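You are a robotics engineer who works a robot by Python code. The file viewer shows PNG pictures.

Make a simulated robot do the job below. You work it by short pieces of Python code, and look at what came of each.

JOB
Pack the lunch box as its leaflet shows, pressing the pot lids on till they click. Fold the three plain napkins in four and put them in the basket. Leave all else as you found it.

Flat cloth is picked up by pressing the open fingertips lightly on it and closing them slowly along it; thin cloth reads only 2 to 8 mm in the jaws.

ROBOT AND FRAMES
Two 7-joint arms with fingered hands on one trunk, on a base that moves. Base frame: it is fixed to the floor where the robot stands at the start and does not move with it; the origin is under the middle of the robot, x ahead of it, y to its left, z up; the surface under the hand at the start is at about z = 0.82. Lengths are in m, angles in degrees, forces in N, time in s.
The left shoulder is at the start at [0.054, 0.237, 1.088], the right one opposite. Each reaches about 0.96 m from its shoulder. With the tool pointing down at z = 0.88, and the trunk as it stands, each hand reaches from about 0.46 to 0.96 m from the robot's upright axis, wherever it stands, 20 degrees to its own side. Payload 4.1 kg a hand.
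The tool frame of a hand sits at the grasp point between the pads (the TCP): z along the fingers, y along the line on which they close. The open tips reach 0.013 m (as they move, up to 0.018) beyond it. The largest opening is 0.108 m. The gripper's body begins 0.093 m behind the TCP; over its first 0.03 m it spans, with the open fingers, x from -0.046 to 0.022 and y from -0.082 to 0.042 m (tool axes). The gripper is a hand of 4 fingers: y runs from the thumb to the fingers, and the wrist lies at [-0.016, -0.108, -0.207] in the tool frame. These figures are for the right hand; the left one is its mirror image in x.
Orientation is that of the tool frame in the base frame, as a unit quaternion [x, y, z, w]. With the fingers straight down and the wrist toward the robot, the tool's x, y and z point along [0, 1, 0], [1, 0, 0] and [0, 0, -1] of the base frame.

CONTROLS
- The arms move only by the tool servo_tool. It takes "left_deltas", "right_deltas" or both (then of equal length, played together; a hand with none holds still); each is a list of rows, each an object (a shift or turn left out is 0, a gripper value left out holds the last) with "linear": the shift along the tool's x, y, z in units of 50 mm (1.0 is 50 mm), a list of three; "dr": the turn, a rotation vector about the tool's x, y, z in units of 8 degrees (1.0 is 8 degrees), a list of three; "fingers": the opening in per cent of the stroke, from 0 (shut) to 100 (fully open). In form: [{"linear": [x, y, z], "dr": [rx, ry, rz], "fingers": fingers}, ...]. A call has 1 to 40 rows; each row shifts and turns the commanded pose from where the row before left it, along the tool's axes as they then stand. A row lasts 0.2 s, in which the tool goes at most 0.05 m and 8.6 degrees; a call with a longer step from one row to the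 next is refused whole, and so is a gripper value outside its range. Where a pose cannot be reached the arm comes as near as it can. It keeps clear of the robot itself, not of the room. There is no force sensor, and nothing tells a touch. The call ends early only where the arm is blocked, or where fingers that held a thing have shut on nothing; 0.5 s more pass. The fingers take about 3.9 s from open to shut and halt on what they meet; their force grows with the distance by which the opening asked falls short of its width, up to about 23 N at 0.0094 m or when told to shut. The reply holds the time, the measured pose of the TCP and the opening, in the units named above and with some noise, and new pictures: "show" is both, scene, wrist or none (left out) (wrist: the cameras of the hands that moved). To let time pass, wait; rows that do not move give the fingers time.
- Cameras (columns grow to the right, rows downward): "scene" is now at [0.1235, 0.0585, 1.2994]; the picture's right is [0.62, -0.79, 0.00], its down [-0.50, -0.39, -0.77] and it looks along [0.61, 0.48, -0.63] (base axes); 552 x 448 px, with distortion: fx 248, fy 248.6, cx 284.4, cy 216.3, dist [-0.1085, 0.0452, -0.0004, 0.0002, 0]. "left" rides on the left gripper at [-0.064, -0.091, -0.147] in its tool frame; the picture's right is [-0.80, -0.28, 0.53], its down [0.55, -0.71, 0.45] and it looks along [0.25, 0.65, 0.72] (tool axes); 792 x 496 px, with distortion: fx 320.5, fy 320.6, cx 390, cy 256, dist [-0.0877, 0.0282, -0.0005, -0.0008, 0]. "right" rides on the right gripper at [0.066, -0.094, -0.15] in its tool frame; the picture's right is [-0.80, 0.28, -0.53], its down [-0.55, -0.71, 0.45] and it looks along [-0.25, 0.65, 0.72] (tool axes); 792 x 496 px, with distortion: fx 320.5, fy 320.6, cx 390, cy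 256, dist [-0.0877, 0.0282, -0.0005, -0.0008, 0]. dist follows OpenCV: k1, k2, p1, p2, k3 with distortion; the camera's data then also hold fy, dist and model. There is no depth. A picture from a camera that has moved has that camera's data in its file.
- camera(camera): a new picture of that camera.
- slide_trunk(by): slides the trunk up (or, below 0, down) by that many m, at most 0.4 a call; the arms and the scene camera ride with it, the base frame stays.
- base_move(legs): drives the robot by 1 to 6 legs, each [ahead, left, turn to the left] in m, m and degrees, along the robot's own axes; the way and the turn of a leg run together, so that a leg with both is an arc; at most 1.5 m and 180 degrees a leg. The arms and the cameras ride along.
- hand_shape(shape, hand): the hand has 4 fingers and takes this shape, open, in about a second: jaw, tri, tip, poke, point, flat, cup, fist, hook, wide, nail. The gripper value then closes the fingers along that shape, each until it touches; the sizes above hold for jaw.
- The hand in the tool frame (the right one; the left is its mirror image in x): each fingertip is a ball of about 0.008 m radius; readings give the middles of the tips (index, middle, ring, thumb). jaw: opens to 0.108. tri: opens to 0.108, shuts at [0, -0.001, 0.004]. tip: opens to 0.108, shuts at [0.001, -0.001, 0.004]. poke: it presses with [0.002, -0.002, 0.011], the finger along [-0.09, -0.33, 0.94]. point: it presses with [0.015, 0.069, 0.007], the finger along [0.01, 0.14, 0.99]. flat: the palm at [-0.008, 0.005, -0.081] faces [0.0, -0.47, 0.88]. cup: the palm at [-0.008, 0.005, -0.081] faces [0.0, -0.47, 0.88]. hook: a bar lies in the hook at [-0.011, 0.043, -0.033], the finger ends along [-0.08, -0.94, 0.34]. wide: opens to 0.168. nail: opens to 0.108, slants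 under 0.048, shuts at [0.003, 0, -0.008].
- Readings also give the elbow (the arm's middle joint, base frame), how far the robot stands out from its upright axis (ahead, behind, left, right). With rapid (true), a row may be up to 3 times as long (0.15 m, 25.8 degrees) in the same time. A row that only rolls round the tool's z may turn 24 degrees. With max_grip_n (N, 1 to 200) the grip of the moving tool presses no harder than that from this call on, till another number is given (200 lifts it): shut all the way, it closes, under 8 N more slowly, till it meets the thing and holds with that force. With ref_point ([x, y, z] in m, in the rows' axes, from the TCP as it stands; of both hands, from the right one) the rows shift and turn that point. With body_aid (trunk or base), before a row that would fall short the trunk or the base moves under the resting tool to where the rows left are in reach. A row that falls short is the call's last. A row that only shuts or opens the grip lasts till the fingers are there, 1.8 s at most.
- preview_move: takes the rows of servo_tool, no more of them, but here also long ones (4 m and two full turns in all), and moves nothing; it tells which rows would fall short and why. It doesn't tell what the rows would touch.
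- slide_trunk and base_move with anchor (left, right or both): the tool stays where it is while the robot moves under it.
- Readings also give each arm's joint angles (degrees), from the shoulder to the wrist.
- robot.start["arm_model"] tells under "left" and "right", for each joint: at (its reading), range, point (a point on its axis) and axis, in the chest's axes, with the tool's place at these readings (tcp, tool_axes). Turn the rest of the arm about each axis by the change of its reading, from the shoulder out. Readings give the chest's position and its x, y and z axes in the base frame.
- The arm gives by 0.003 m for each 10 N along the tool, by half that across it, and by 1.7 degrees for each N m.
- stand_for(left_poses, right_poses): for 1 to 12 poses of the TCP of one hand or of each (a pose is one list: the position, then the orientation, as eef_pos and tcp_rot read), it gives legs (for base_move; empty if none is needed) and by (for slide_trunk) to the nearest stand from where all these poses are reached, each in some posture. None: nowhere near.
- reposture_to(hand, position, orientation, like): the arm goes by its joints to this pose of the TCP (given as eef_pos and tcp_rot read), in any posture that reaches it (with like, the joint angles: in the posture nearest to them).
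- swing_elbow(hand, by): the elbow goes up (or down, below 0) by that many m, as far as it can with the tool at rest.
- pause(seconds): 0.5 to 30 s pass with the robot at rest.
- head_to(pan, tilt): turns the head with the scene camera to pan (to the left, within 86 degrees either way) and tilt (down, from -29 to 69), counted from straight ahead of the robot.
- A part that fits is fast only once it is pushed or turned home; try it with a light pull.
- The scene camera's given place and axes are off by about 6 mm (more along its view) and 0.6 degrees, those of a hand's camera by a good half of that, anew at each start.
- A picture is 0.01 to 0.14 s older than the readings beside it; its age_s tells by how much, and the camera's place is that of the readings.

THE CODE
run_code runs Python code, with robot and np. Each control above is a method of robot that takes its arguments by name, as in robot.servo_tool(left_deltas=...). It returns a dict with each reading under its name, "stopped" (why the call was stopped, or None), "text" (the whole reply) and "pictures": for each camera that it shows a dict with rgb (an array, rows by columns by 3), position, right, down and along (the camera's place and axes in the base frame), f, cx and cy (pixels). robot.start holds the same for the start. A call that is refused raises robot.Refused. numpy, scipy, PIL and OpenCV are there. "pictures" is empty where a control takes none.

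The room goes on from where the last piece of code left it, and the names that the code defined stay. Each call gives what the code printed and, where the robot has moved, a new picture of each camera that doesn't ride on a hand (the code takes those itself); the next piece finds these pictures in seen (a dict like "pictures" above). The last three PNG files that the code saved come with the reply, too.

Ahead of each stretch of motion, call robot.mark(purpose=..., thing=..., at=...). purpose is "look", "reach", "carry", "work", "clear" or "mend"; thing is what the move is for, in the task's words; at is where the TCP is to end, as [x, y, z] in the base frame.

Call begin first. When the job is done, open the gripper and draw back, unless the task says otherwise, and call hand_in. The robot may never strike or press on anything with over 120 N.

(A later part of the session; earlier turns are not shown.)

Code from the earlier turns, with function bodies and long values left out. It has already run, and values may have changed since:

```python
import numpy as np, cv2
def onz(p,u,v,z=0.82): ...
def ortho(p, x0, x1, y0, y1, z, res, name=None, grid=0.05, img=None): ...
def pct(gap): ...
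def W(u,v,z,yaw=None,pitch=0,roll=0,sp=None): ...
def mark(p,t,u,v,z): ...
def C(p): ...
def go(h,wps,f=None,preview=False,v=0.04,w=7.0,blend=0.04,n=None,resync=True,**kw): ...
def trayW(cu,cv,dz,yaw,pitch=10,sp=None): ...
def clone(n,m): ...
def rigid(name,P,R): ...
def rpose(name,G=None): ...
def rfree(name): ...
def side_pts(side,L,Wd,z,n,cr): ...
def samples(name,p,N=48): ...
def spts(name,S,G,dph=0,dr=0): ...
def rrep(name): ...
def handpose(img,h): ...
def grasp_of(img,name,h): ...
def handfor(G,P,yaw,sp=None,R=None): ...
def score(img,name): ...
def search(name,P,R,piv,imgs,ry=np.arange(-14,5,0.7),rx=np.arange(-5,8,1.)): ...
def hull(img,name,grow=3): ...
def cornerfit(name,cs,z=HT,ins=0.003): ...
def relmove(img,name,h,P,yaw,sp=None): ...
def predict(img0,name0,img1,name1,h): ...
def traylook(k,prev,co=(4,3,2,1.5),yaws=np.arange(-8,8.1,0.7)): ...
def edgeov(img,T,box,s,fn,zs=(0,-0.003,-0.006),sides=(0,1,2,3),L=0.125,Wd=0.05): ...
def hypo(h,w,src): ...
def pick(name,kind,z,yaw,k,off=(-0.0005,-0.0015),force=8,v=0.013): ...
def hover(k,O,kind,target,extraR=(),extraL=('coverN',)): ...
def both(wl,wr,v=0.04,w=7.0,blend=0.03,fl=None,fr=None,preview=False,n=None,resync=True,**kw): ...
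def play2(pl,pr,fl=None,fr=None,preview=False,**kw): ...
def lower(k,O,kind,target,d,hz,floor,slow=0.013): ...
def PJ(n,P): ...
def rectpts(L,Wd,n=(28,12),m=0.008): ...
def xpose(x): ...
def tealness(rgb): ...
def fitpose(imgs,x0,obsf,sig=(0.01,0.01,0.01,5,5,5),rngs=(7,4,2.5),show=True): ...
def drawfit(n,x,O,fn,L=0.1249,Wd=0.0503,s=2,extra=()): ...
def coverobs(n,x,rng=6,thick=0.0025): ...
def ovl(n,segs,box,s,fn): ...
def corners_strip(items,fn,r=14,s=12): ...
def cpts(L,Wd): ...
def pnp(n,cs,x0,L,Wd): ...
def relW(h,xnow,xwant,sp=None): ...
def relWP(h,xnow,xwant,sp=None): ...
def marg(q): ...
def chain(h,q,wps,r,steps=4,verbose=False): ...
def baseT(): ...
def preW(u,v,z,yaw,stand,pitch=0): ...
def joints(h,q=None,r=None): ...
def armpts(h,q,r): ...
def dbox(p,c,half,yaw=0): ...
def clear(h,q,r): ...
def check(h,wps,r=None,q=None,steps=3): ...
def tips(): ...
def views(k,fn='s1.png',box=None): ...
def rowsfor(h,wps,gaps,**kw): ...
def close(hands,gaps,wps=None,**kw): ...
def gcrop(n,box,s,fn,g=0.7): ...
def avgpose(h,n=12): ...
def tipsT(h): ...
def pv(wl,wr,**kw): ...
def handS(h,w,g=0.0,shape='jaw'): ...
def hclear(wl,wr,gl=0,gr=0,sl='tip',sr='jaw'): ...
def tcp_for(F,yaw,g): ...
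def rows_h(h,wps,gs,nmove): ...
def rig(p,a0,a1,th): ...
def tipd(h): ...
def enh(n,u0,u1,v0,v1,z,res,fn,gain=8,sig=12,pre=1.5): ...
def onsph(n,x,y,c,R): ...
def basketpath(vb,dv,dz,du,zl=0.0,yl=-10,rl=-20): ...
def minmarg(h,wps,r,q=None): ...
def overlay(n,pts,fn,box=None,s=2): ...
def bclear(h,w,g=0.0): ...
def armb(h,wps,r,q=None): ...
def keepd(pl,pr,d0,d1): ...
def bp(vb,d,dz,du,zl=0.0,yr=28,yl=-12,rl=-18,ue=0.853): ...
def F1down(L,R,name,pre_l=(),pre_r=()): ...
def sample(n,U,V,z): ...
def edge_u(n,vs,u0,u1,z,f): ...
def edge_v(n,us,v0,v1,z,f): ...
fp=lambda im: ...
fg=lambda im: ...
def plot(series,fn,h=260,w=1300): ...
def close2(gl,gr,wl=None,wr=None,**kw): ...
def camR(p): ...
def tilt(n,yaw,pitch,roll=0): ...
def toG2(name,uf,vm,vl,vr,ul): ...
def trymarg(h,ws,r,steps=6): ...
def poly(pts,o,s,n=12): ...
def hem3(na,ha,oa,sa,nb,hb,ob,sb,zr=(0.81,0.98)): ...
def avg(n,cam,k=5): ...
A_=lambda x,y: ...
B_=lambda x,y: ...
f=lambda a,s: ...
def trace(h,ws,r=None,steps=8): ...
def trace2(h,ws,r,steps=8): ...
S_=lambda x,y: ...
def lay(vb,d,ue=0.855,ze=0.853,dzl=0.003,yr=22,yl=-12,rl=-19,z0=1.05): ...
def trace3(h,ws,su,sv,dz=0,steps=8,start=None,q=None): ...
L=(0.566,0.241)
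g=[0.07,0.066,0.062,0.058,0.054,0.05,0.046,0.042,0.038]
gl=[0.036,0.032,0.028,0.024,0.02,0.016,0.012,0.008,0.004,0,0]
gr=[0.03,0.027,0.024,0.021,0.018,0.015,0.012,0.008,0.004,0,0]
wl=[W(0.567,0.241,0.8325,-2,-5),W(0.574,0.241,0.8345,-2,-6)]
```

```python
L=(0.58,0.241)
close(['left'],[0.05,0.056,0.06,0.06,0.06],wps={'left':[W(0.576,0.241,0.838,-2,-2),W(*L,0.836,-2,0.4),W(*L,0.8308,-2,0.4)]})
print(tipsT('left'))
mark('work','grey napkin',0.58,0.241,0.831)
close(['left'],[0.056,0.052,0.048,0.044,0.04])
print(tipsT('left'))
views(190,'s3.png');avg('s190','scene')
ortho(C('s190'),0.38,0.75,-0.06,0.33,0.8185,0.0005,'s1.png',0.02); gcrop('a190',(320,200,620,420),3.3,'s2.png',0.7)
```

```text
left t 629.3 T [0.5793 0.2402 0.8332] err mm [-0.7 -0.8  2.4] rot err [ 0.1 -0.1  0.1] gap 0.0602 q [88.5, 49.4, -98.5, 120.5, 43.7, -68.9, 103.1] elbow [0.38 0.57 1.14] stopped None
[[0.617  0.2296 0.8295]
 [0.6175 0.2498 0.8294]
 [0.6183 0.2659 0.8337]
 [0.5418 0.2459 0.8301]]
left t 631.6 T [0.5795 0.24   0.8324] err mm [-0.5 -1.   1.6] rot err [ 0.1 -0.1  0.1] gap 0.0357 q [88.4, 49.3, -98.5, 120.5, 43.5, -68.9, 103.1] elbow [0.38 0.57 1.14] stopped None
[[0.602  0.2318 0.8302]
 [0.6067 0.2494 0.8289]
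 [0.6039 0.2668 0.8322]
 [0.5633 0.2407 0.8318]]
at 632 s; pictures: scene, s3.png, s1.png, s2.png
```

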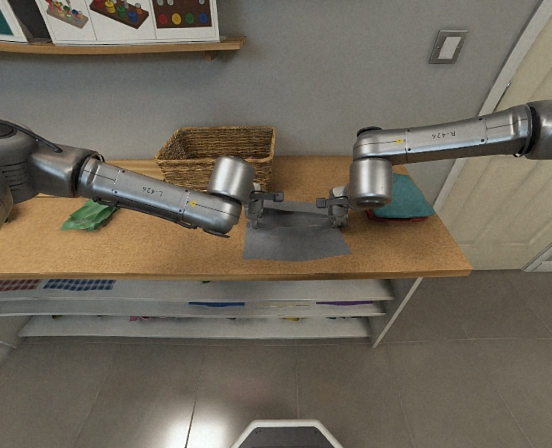

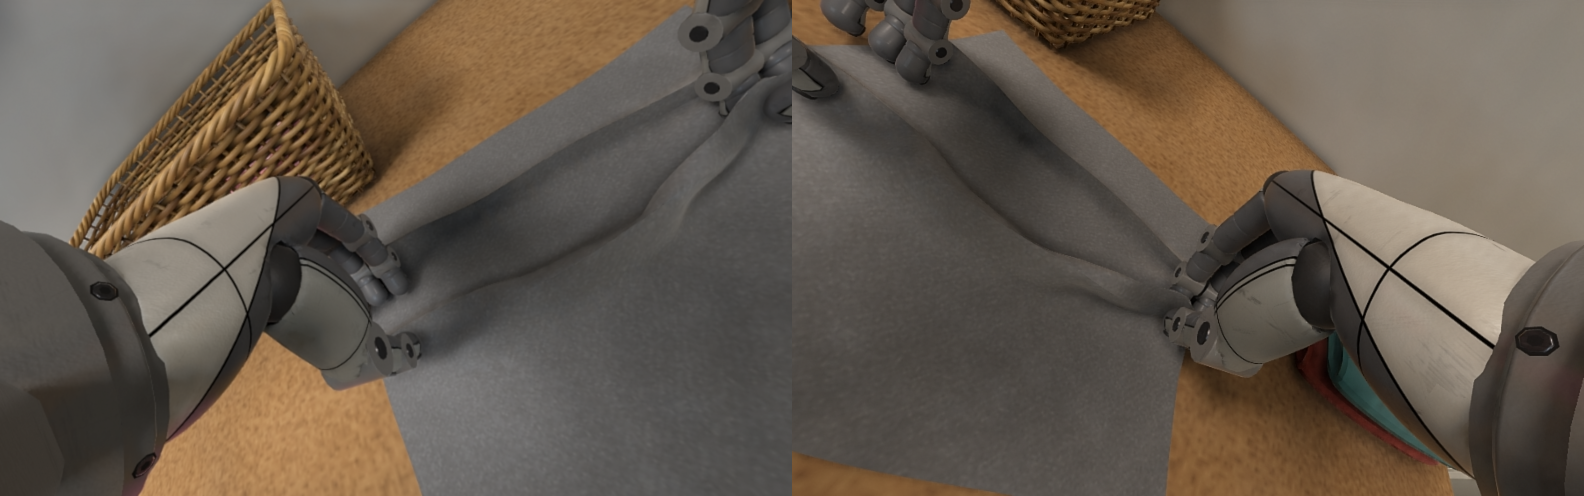

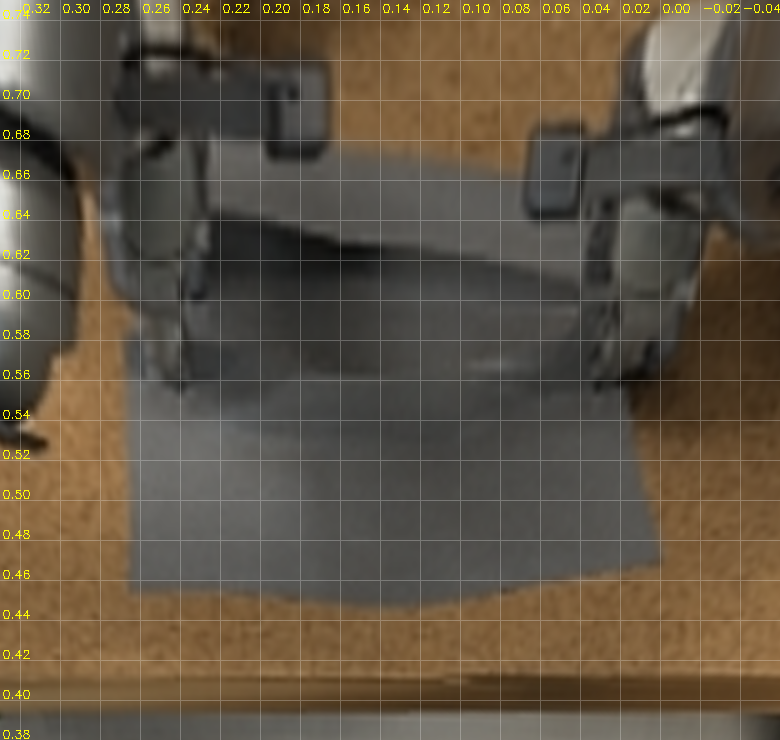

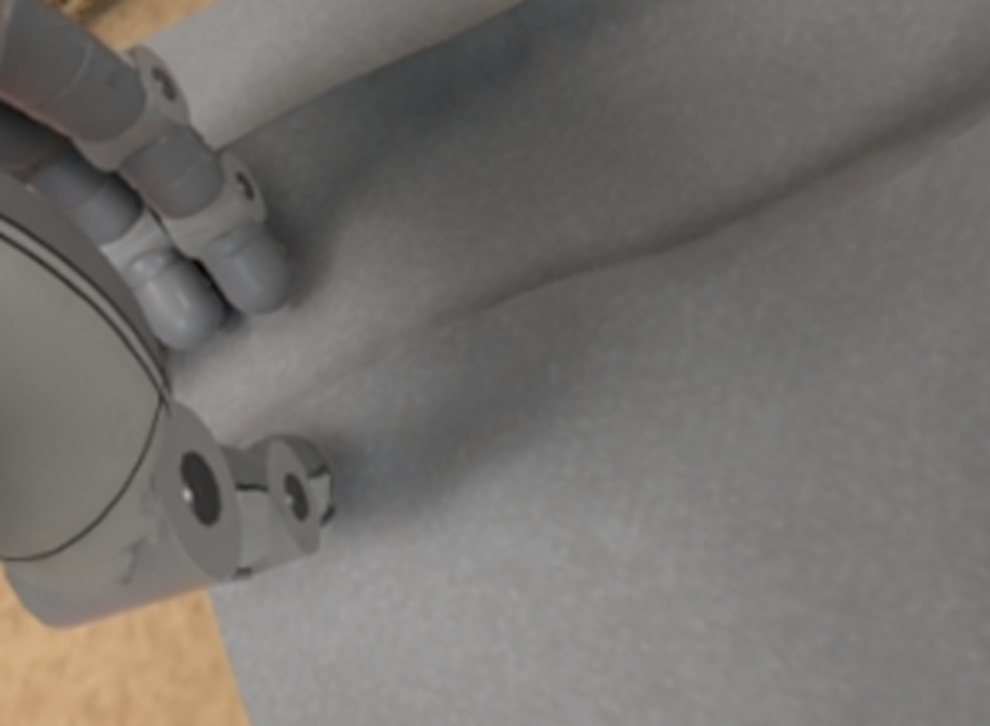

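```python
close(['left'],[0.032,0.028,0.024,0.02,0.016,0.012,0.008,0.004,0,0],wps={'left':[W(0.565,0.241,0.8312,-2,0.6)]},)
print(tipd('left'))
views(191,'s3.png');gcrop('a191',(320,200,620,420),3.3,'s2.png',0.7); gcrop('b191',(0,0,200,150),5,'s1.png',0.7)
```

```text
left t 634.5 T [0.566  0.2403 0.8347] err mm [ 1.  -0.7  3.5] rot err [0.  0.  0.2] gap 0.0 q [88.2, 49.9, -98.3, 123.1, 42.9, -70.5, 104.6] elbow [0.38 0.58 1.14] stopped None
(array([[0.573 , 0.2322, 0.8293],
       [0.5723, 0.2496, 0.829 ],
       [0.5677, 0.2687, 0.8338],
       [0.5599, 0.2394, 0.8309]]), array([0.015 , 0.0162]))
at 635 s; pictures: scene, s3.png, s2.png, s1.png
```

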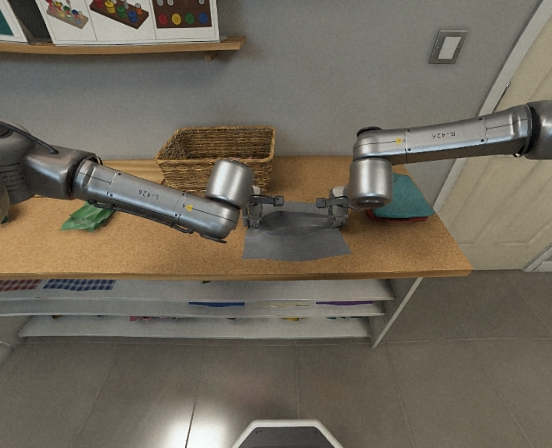

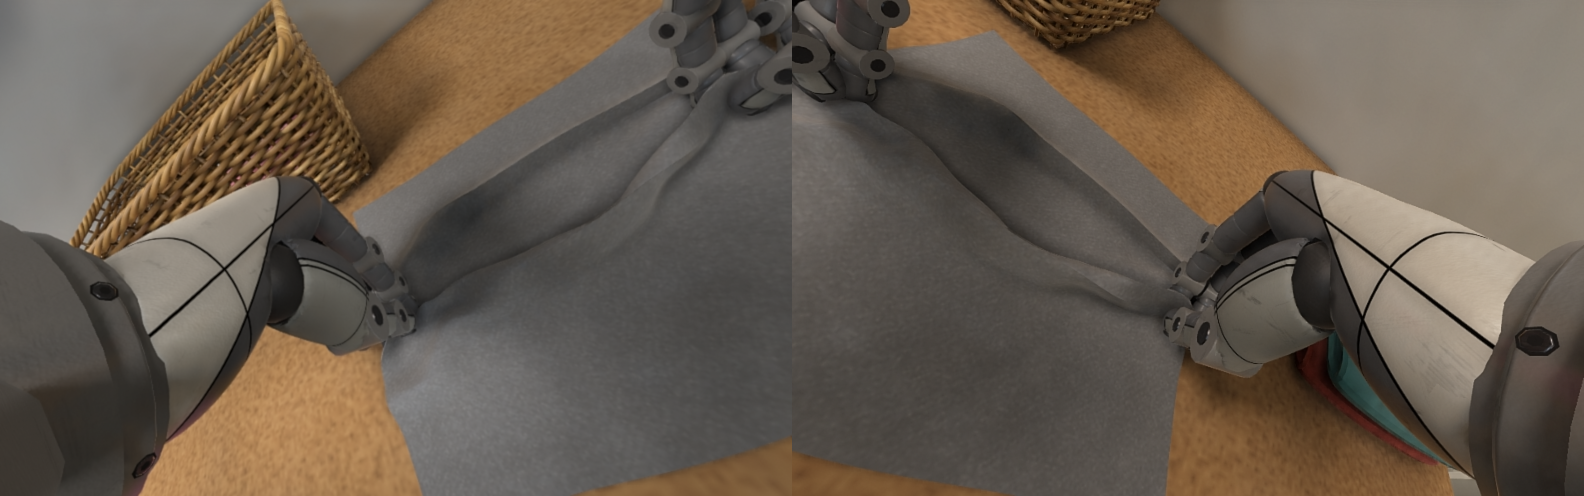

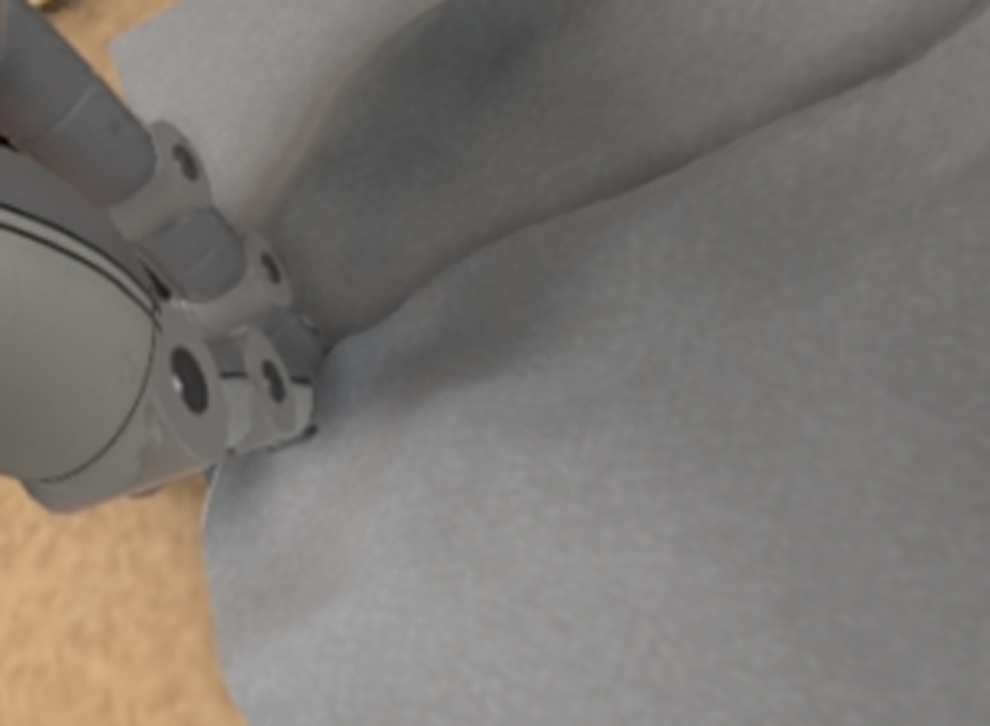

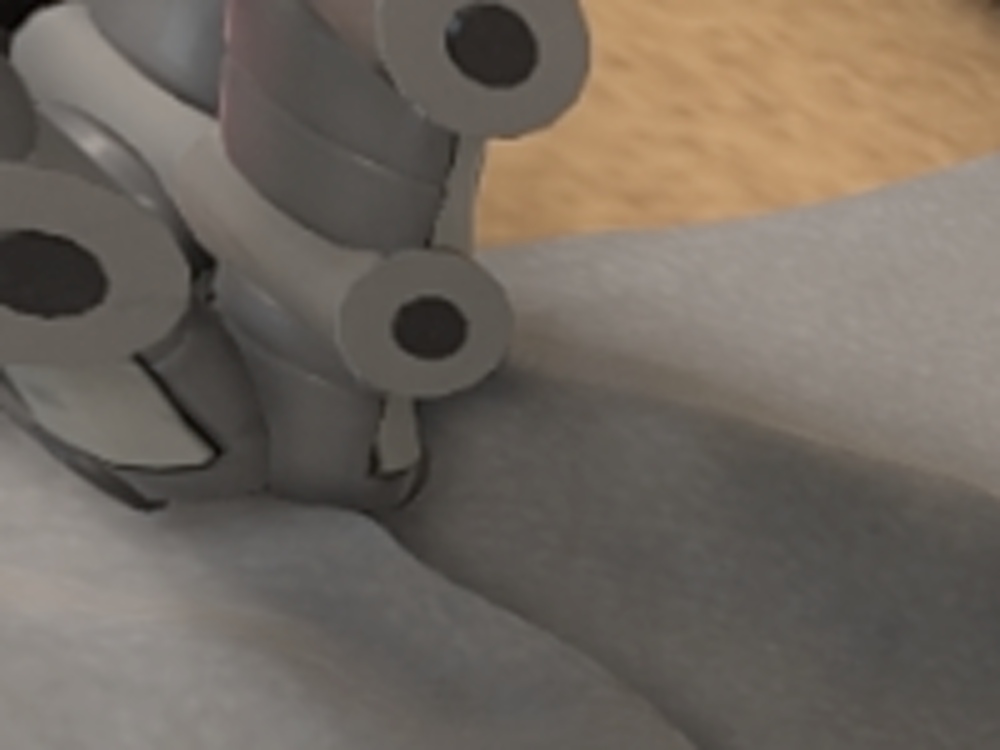

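```python
mark('mend','grey napkin',0.566,0.241,0.848)
go('left',[W(0.566,0.241,0.848,-2,0.6)],v=0.006)
print(tipd('left'))
views(192,'s3.png');avg('s192','scene');gcrop('a192',(320,200,620,496),3.3,'s2.png',0.7)
ortho(C('s192'),0.38,0.75,-0.06,0.33,0.8185,0.0005,'s1.png',0.02);
```

```text
left t 637.1 T [0.5652 0.2408 0.8451] err mm [-0.8 -0.2 -2.9] rot err [ 0.1  0.1 -0.1] gap 0.0 q [90.0, 50.6, -98.7, 123.8, 44.3, -70.1, 104.3] elbow [0.37 0.58 1.15] stopped None
(array([[0.5708, 0.2311, 0.8393],
       [0.5658, 0.251 , 0.8423],
       [0.5695, 0.2687, 0.8446],
       [0.5624, 0.2387, 0.8426]]), array([0.0118, 0.0128]))
at 637 s; pictures: scene, s3.png, s2.png, s1.png
```

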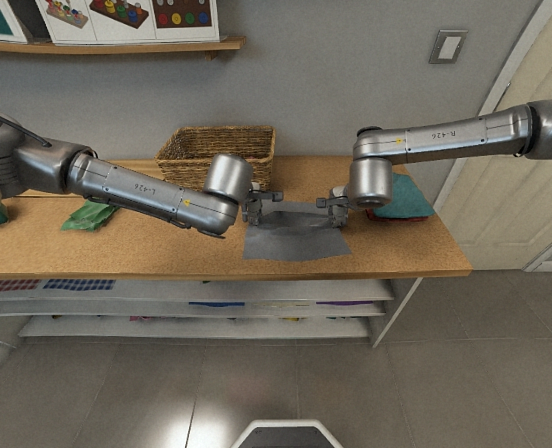

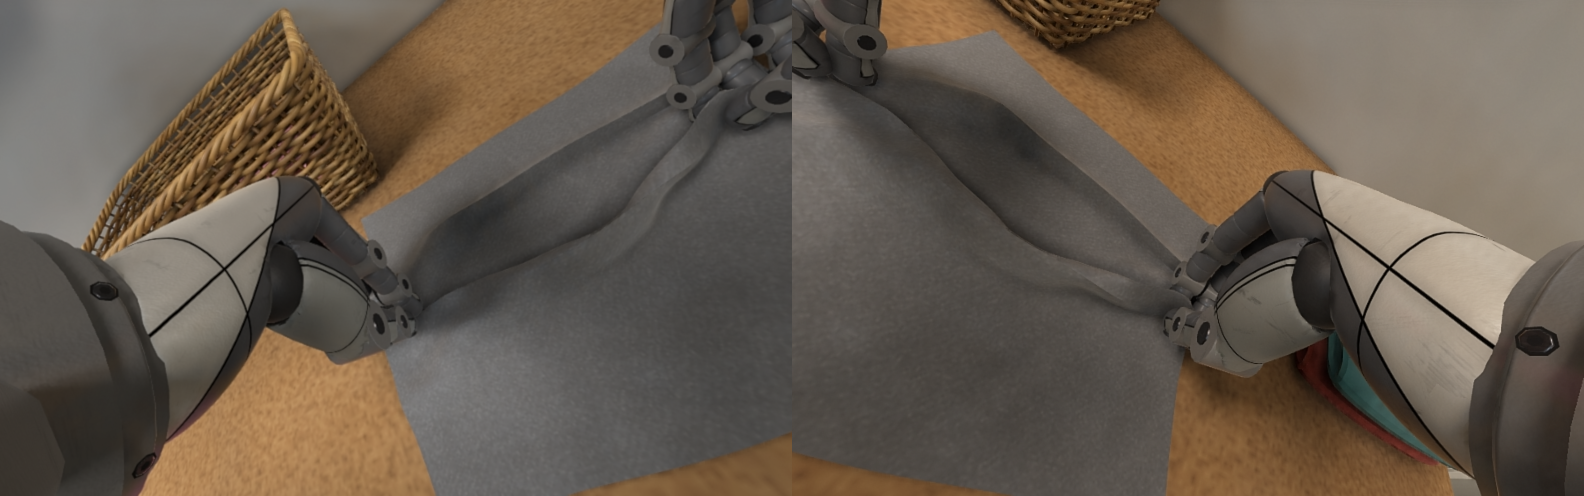

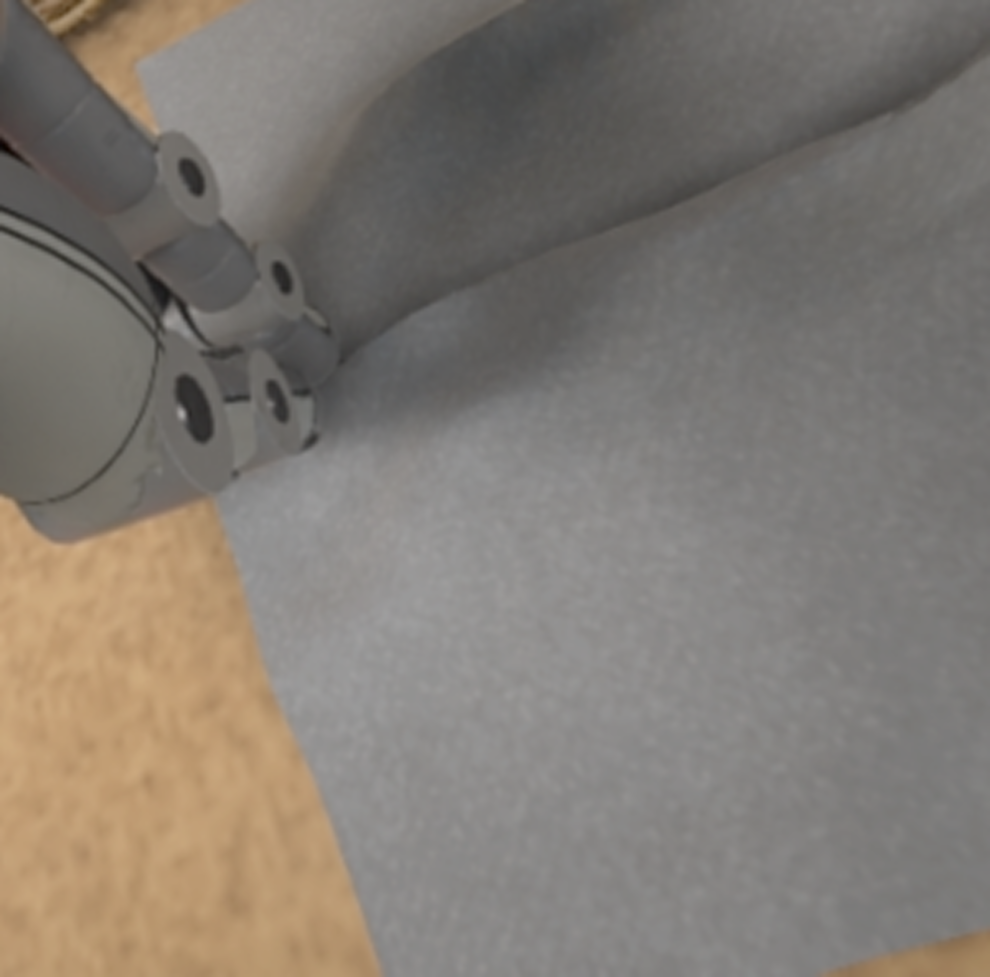

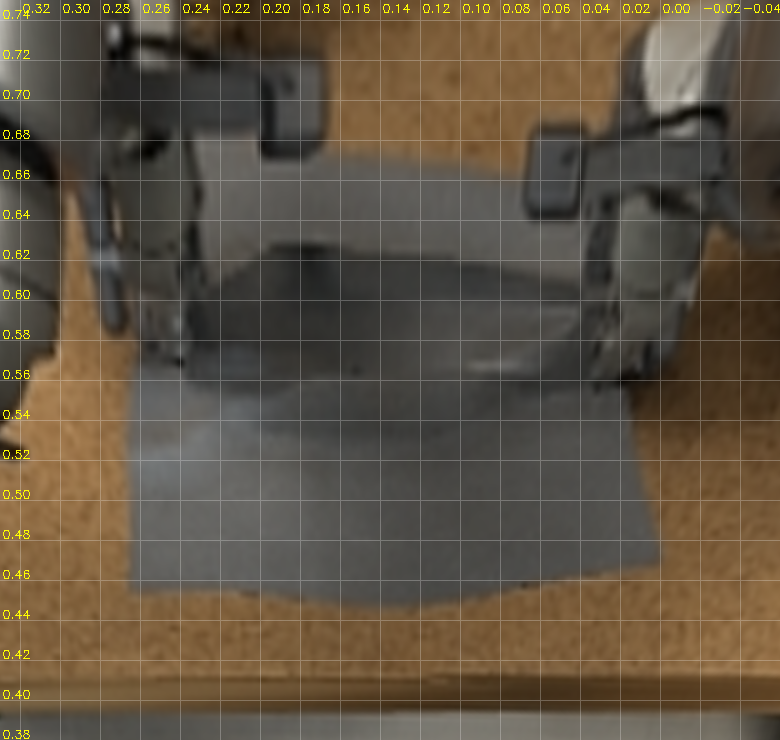

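```python
close(['left'],[0.02,0.04,0.056],wps={'left':[W(0.566,0.241,0.853,-2,1.0)]})
views(193,'s3.png');avg('a193','left');avg('b193','right');avg('s193','scene');gcrop('a193',(320,180,620,440),3.3,'s2.png',0.6); gcrop('b193',(0,20,260,220),4,'s1.png',0.6)
print(onz(C('b193'),206,32,0.8185))
```

```text
left t 638.4 T [0.5646 0.2402 0.85  ] err mm [-1.4 -0.8 -3. ] rot err [ 0.1  0.  -0.1] gap 0.0221 q [90.2, 50.8, -98.4, 124.2, 44.2, -70.5, 104.5] elbow [0.37 0.58 1.16] stopped None
[0.6910658  0.24331827 0.8185    ]
at 639 s; pictures: scene, s3.png, s2.png, s1.png
```

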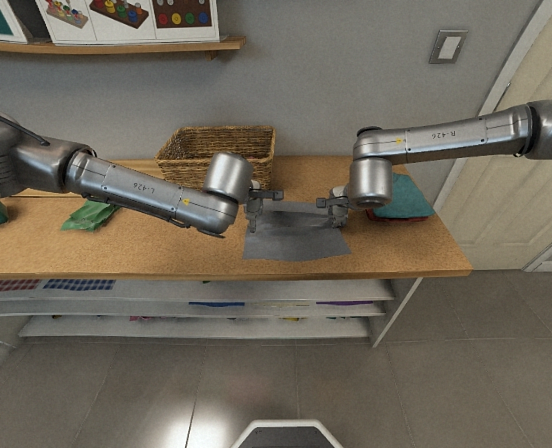

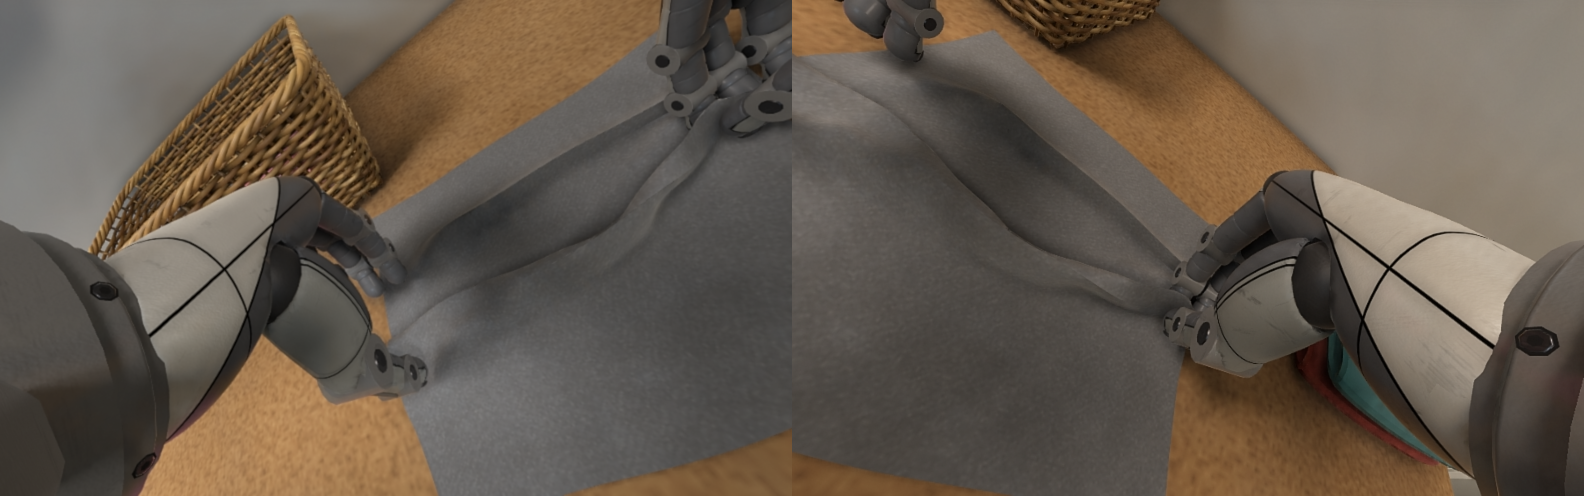

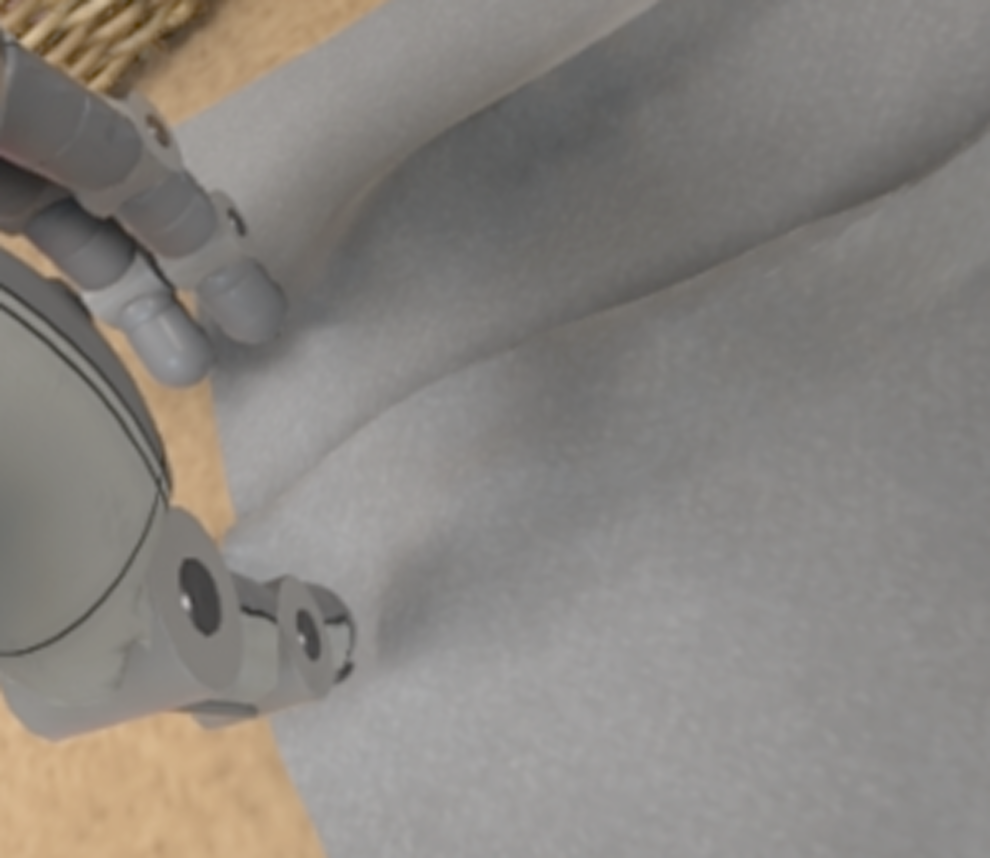

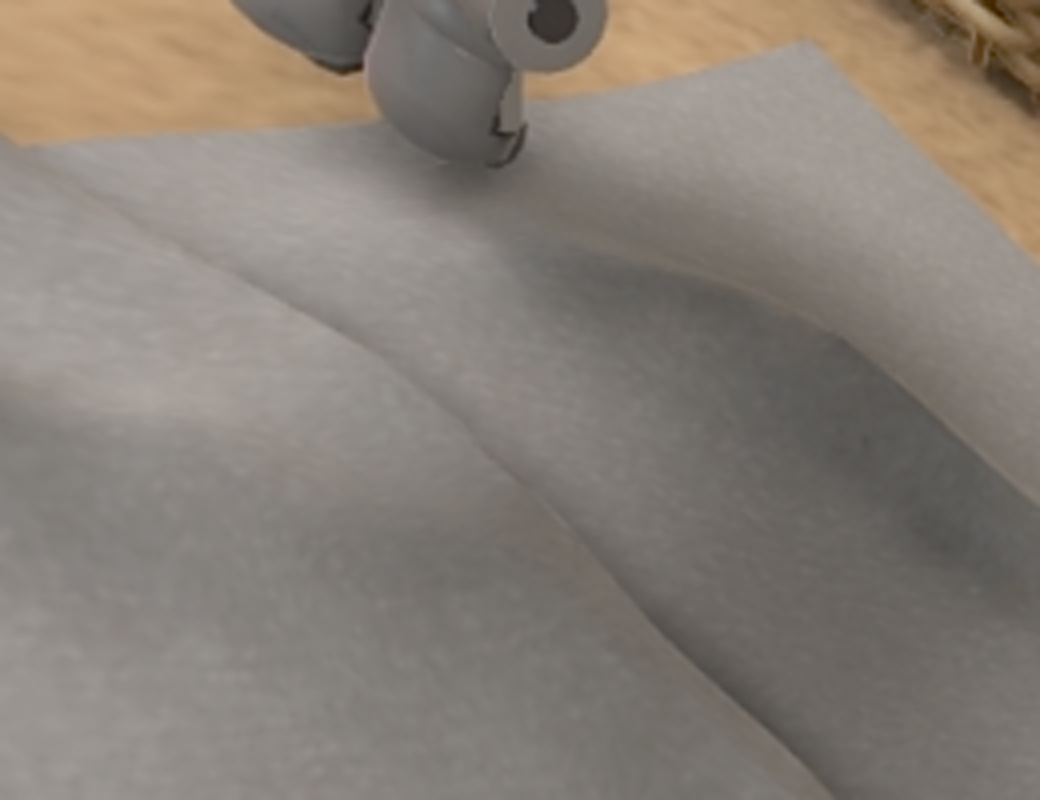

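```python
L=(0.568,0.233)
mark('reach','grey napkin',*L,0.83)
close(['left'],[0.06,0.064,0.064,0.064,0.064,0.064],wps={'left':[W(*L,0.842,-2,1.2),W(*L,0.8298,-2,1.2,sp=0.015)]})
print(tipsT('left'))
mark('work','grey napkin',*L,0.83)
close(['left'],[0.06,0.056,0.052,0.048,0.044,0.04,0.036,0.032,0.028,0.024],wps={'left':[W(*L,0.8298,-2,2.2)]})
print(tipsT('left'))
views(194,'s3.png');gcrop('a194',(320,180,620,440),3.3,'s2.png',0.6); gcrop('b194',(0,20,260,220),4,'s1.png',0.6)
```

```text
left t 640.6 T [0.5672 0.2318 0.833 ] err mm [-0.8 -1.2  3.2] rot err [ 0.1  0.6 -0.2] gap 0.0637 q [88.5, 48.6, -98.6, 122.2, 42.8, -70.4, 104.8] elbow [0.38 0.57 1.14] stopped None
[[0.606  0.2208 0.8288]
 [0.6066 0.241  0.829 ]
 [0.6081 0.2589 0.8334]
 [0.5276 0.2376 0.8299]]
left t 643.1 T [0.5684 0.2321 0.8309] err mm [ 0.4 -0.9  1.1] rot err [ 0.1 -0.4 -0.2] gap 0.0211 q [87.7, 48.6, -98.9, 122.7, 39.7, -71.2, 106.1] elbow [0.38 0.57 1.14] stopped None
[[0.5827 0.2234 0.8284]
 [0.5863 0.2414 0.8305]
 [0.5874 0.2586 0.8311]
 [0.5682 0.2289 0.834 ]]
at 644 s; pictures: scene, s3.png, s2.png, s1.png
```

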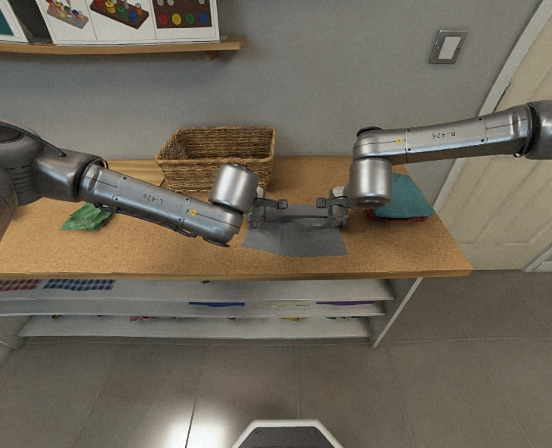

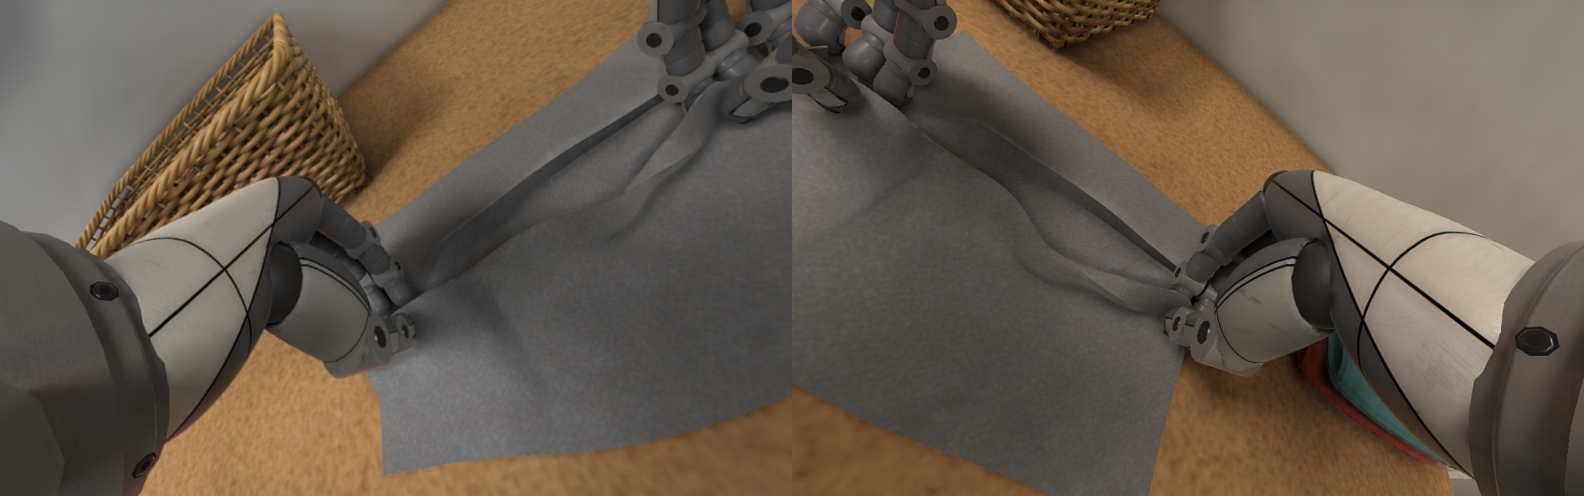

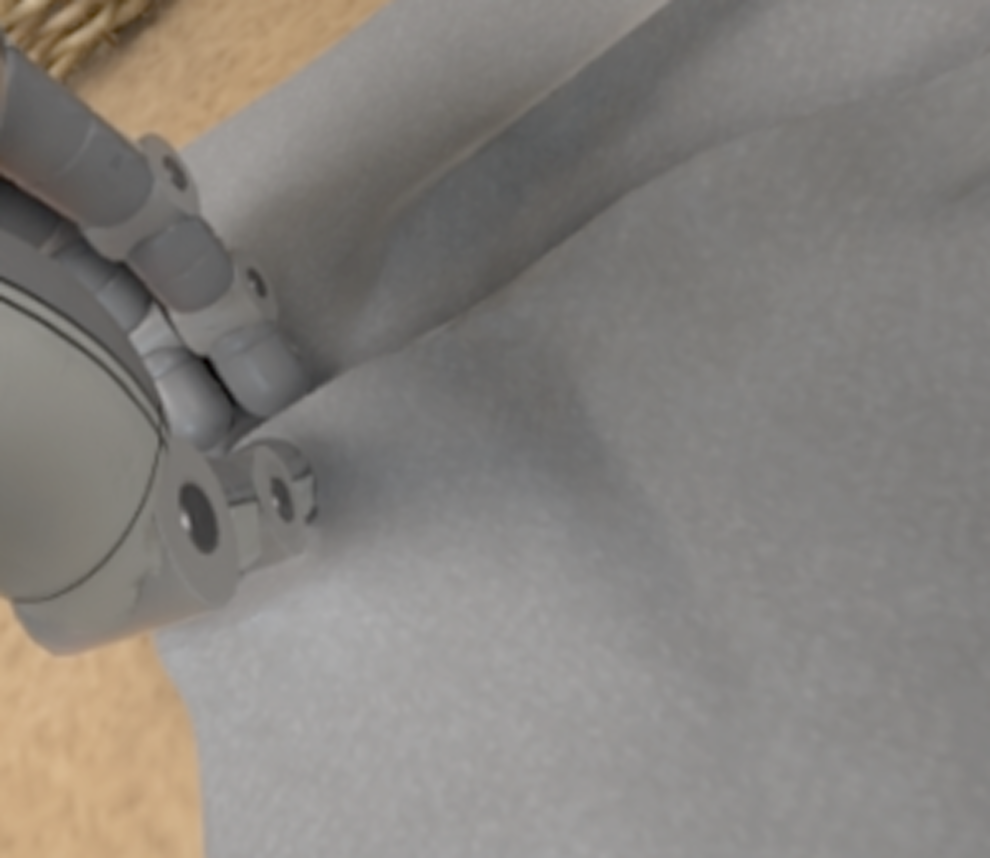

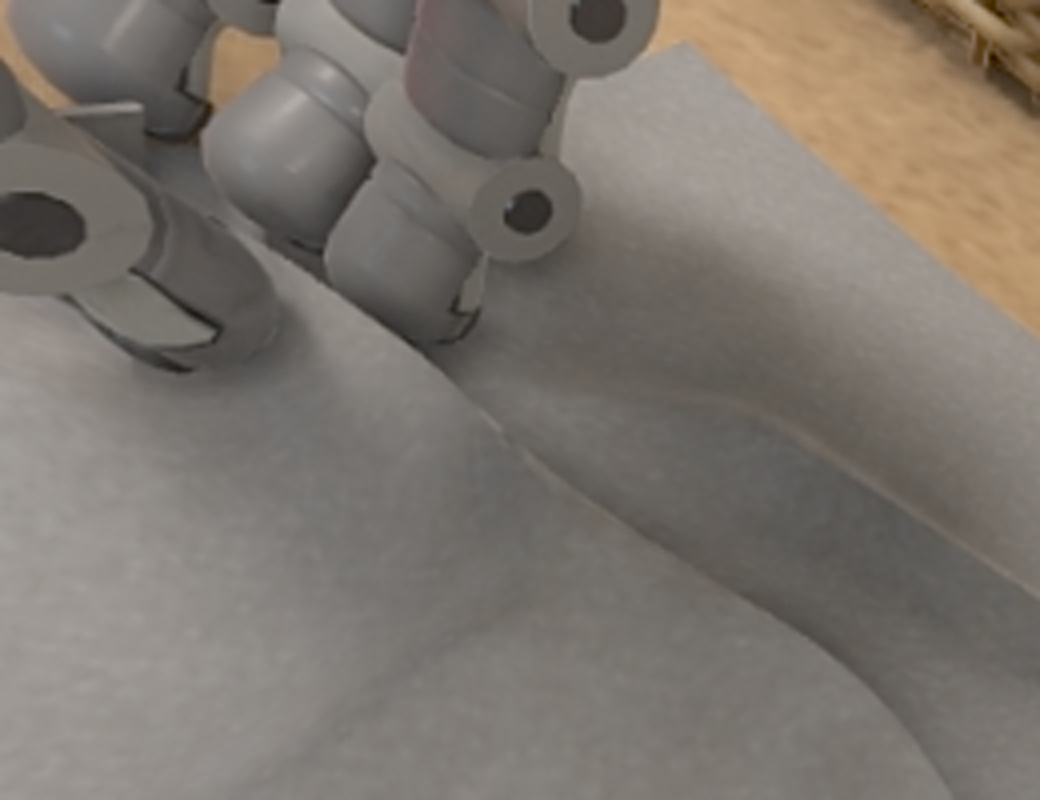

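```python
mark('mend','grey napkin',0.54,0.233,0.831)
gs=list(np.linspace(0.026,0.076,11))
close(['left'],gs,wps={'left':[W(0.541,0.233,0.8312,-2,1.2)]})
print(tipsT('left'))
views(195,'s3.png');avg('a195','left');avg('b195','right');avg('s195','scene');gcrop('a195',(320,180,620,496),3.1,'s2.png',0.6)
ortho(C('s195'),0.38,0.75,-0.06,0.33,0.8185,0.0005,'s1.png',0.02);
```

```text
left t 646.4 T [0.5391 0.2313 0.8327] err mm [-1.9 -1.7  1.5] rot err [-0.1  0.1 -0.2] gap 0.0727 q [88.6, 49.4, -99.4, 127.3, 40.8, -73.2, 108.5] elbow [0.38 0.58 1.14] stopped None
[[0.5714 0.2221 0.8289]
 [0.5765 0.2398 0.8298]
 [0.5777 0.258  0.8332]
 [0.4878 0.239  0.8279]]
at 647 s; pictures: scene, s3.png, s2.png, s1.png
```

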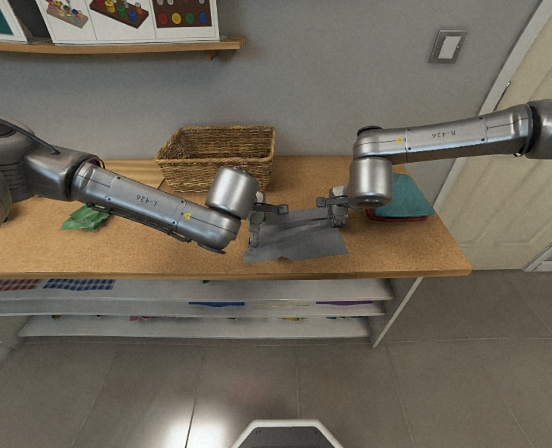

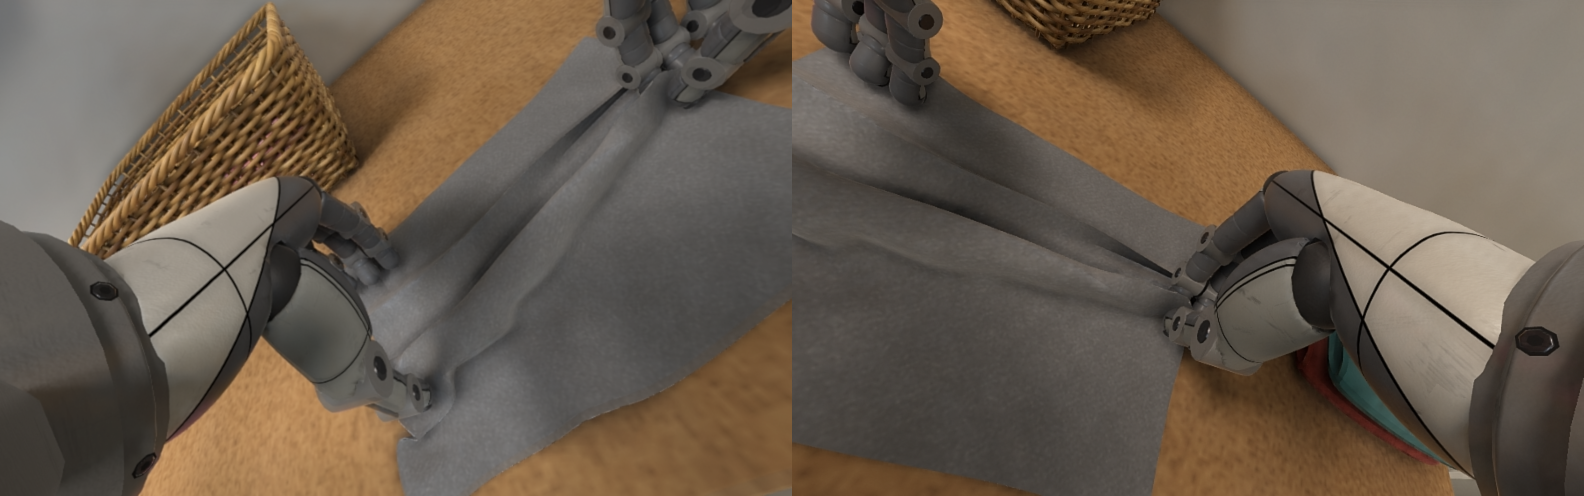

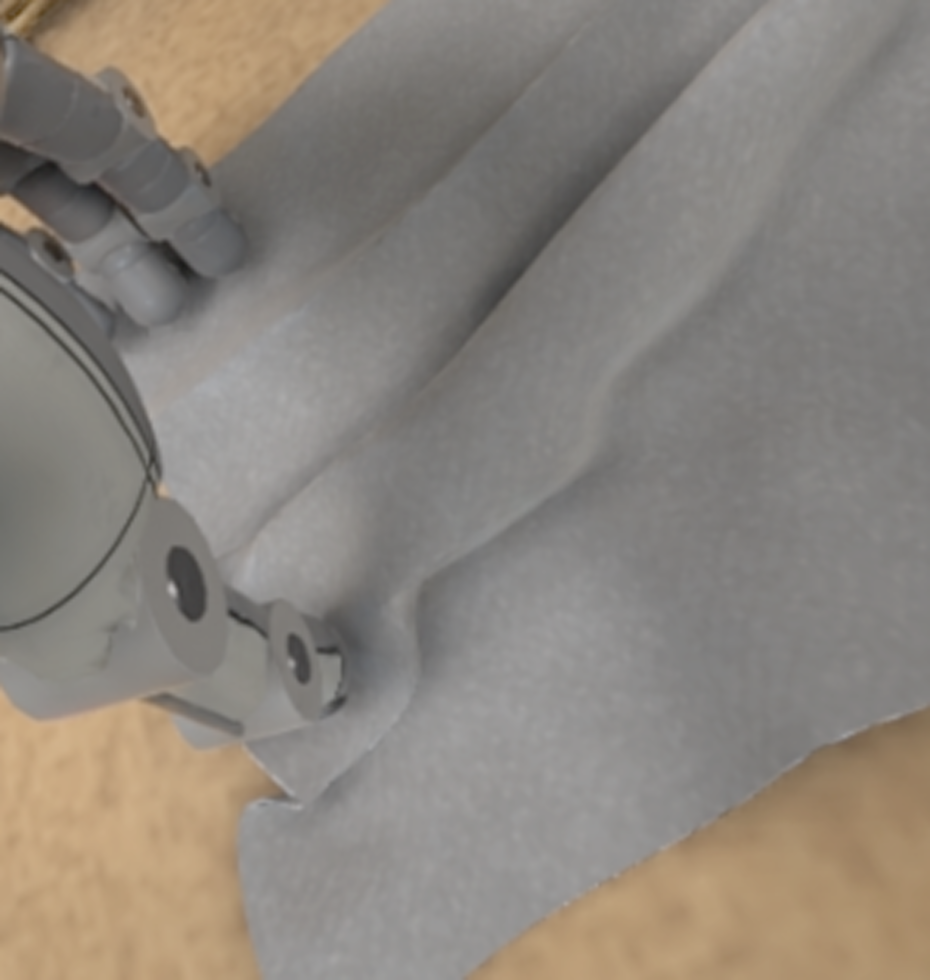

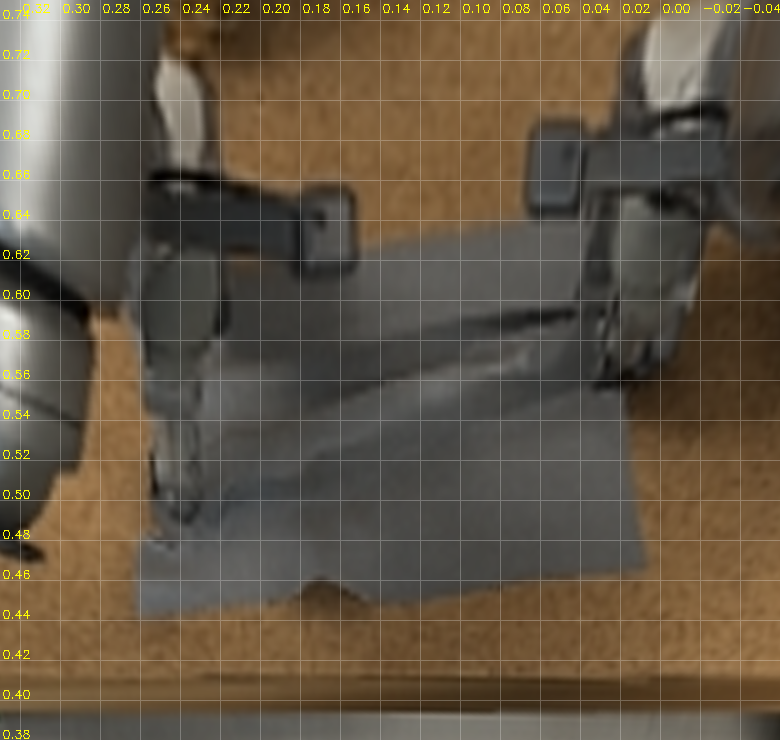

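```python
mark('mend','grey napkin',0.519,0.235,0.8315)
wl=[W(0.537,0.233,0.85,-2,1.0),W(0.497,0.236,0.85,-2,0.8),W(0.497,0.236,0.8314,-2,0.8,sp=0.008)]
check('left',wl)
go('left',wl,f=pct(0.06),v=0.02,blend=0.006)
print(tipsT('left'))
views(196,'s3.png')
gs=list(np.linspace(0.064,0.107,10))
close(['left'],gs,wps={'left':[W(0.521,0.236,0.8308,-2,1.2)]})
print(tipsT('left'))
views(197,'s1.png');avg('s197','scene')
ortho(C('s197'),0.38,0.75,-0.06,0.33,0.8185,0.0005,'s2.png',0.02);
```

```text
left [0.537 0.233 0.85 ] marg 16 err 0.0 elbow [0.37 0.58 1.15] {}
left [0.497 0.236 0.85 ] marg 9 err 0.0 elbow [0.37 0.58 1.15] {}
left [0.497 0.236 0.831] marg 10 err 0.0 elbow [0.37 0.58 1.14] {}
left t 649.0 T [0.4984 0.2363 0.8331] err mm [1.4 0.3 1.7] rot err [-0.1  0.1 -0.1] gap 0.0602 q [88.3, 50.9, -99.9, 134.5, 39.4, -77.4, 112.5] elbow [0.37 0.58 1.14] stopped None
[[0.5359 0.2259 0.8289]
 [0.5364 0.2455 0.8291]
 [0.5379 0.2632 0.833 ]
 [0.4611 0.2423 0.8295]]
left t 651.5 T [0.5227 0.2364 0.83  ] err mm [ 1.7  0.4 -0.8] rot err [ 0.  -0.5 -0. ] gap 0.102 q [87.7, 50.4, -99.6, 130.7, 38.7, -75.4, 110.4] elbow [0.37 0.58 1.14] stopped None
[[0.5821 0.2257 0.8259]
 [0.5923 0.244  0.8289]
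 [0.5848 0.2626 0.8309]
 [0.4563 0.2463 0.8291]]
at 652 s; pictures: scene, s3.png, s1.png, s2.png
```

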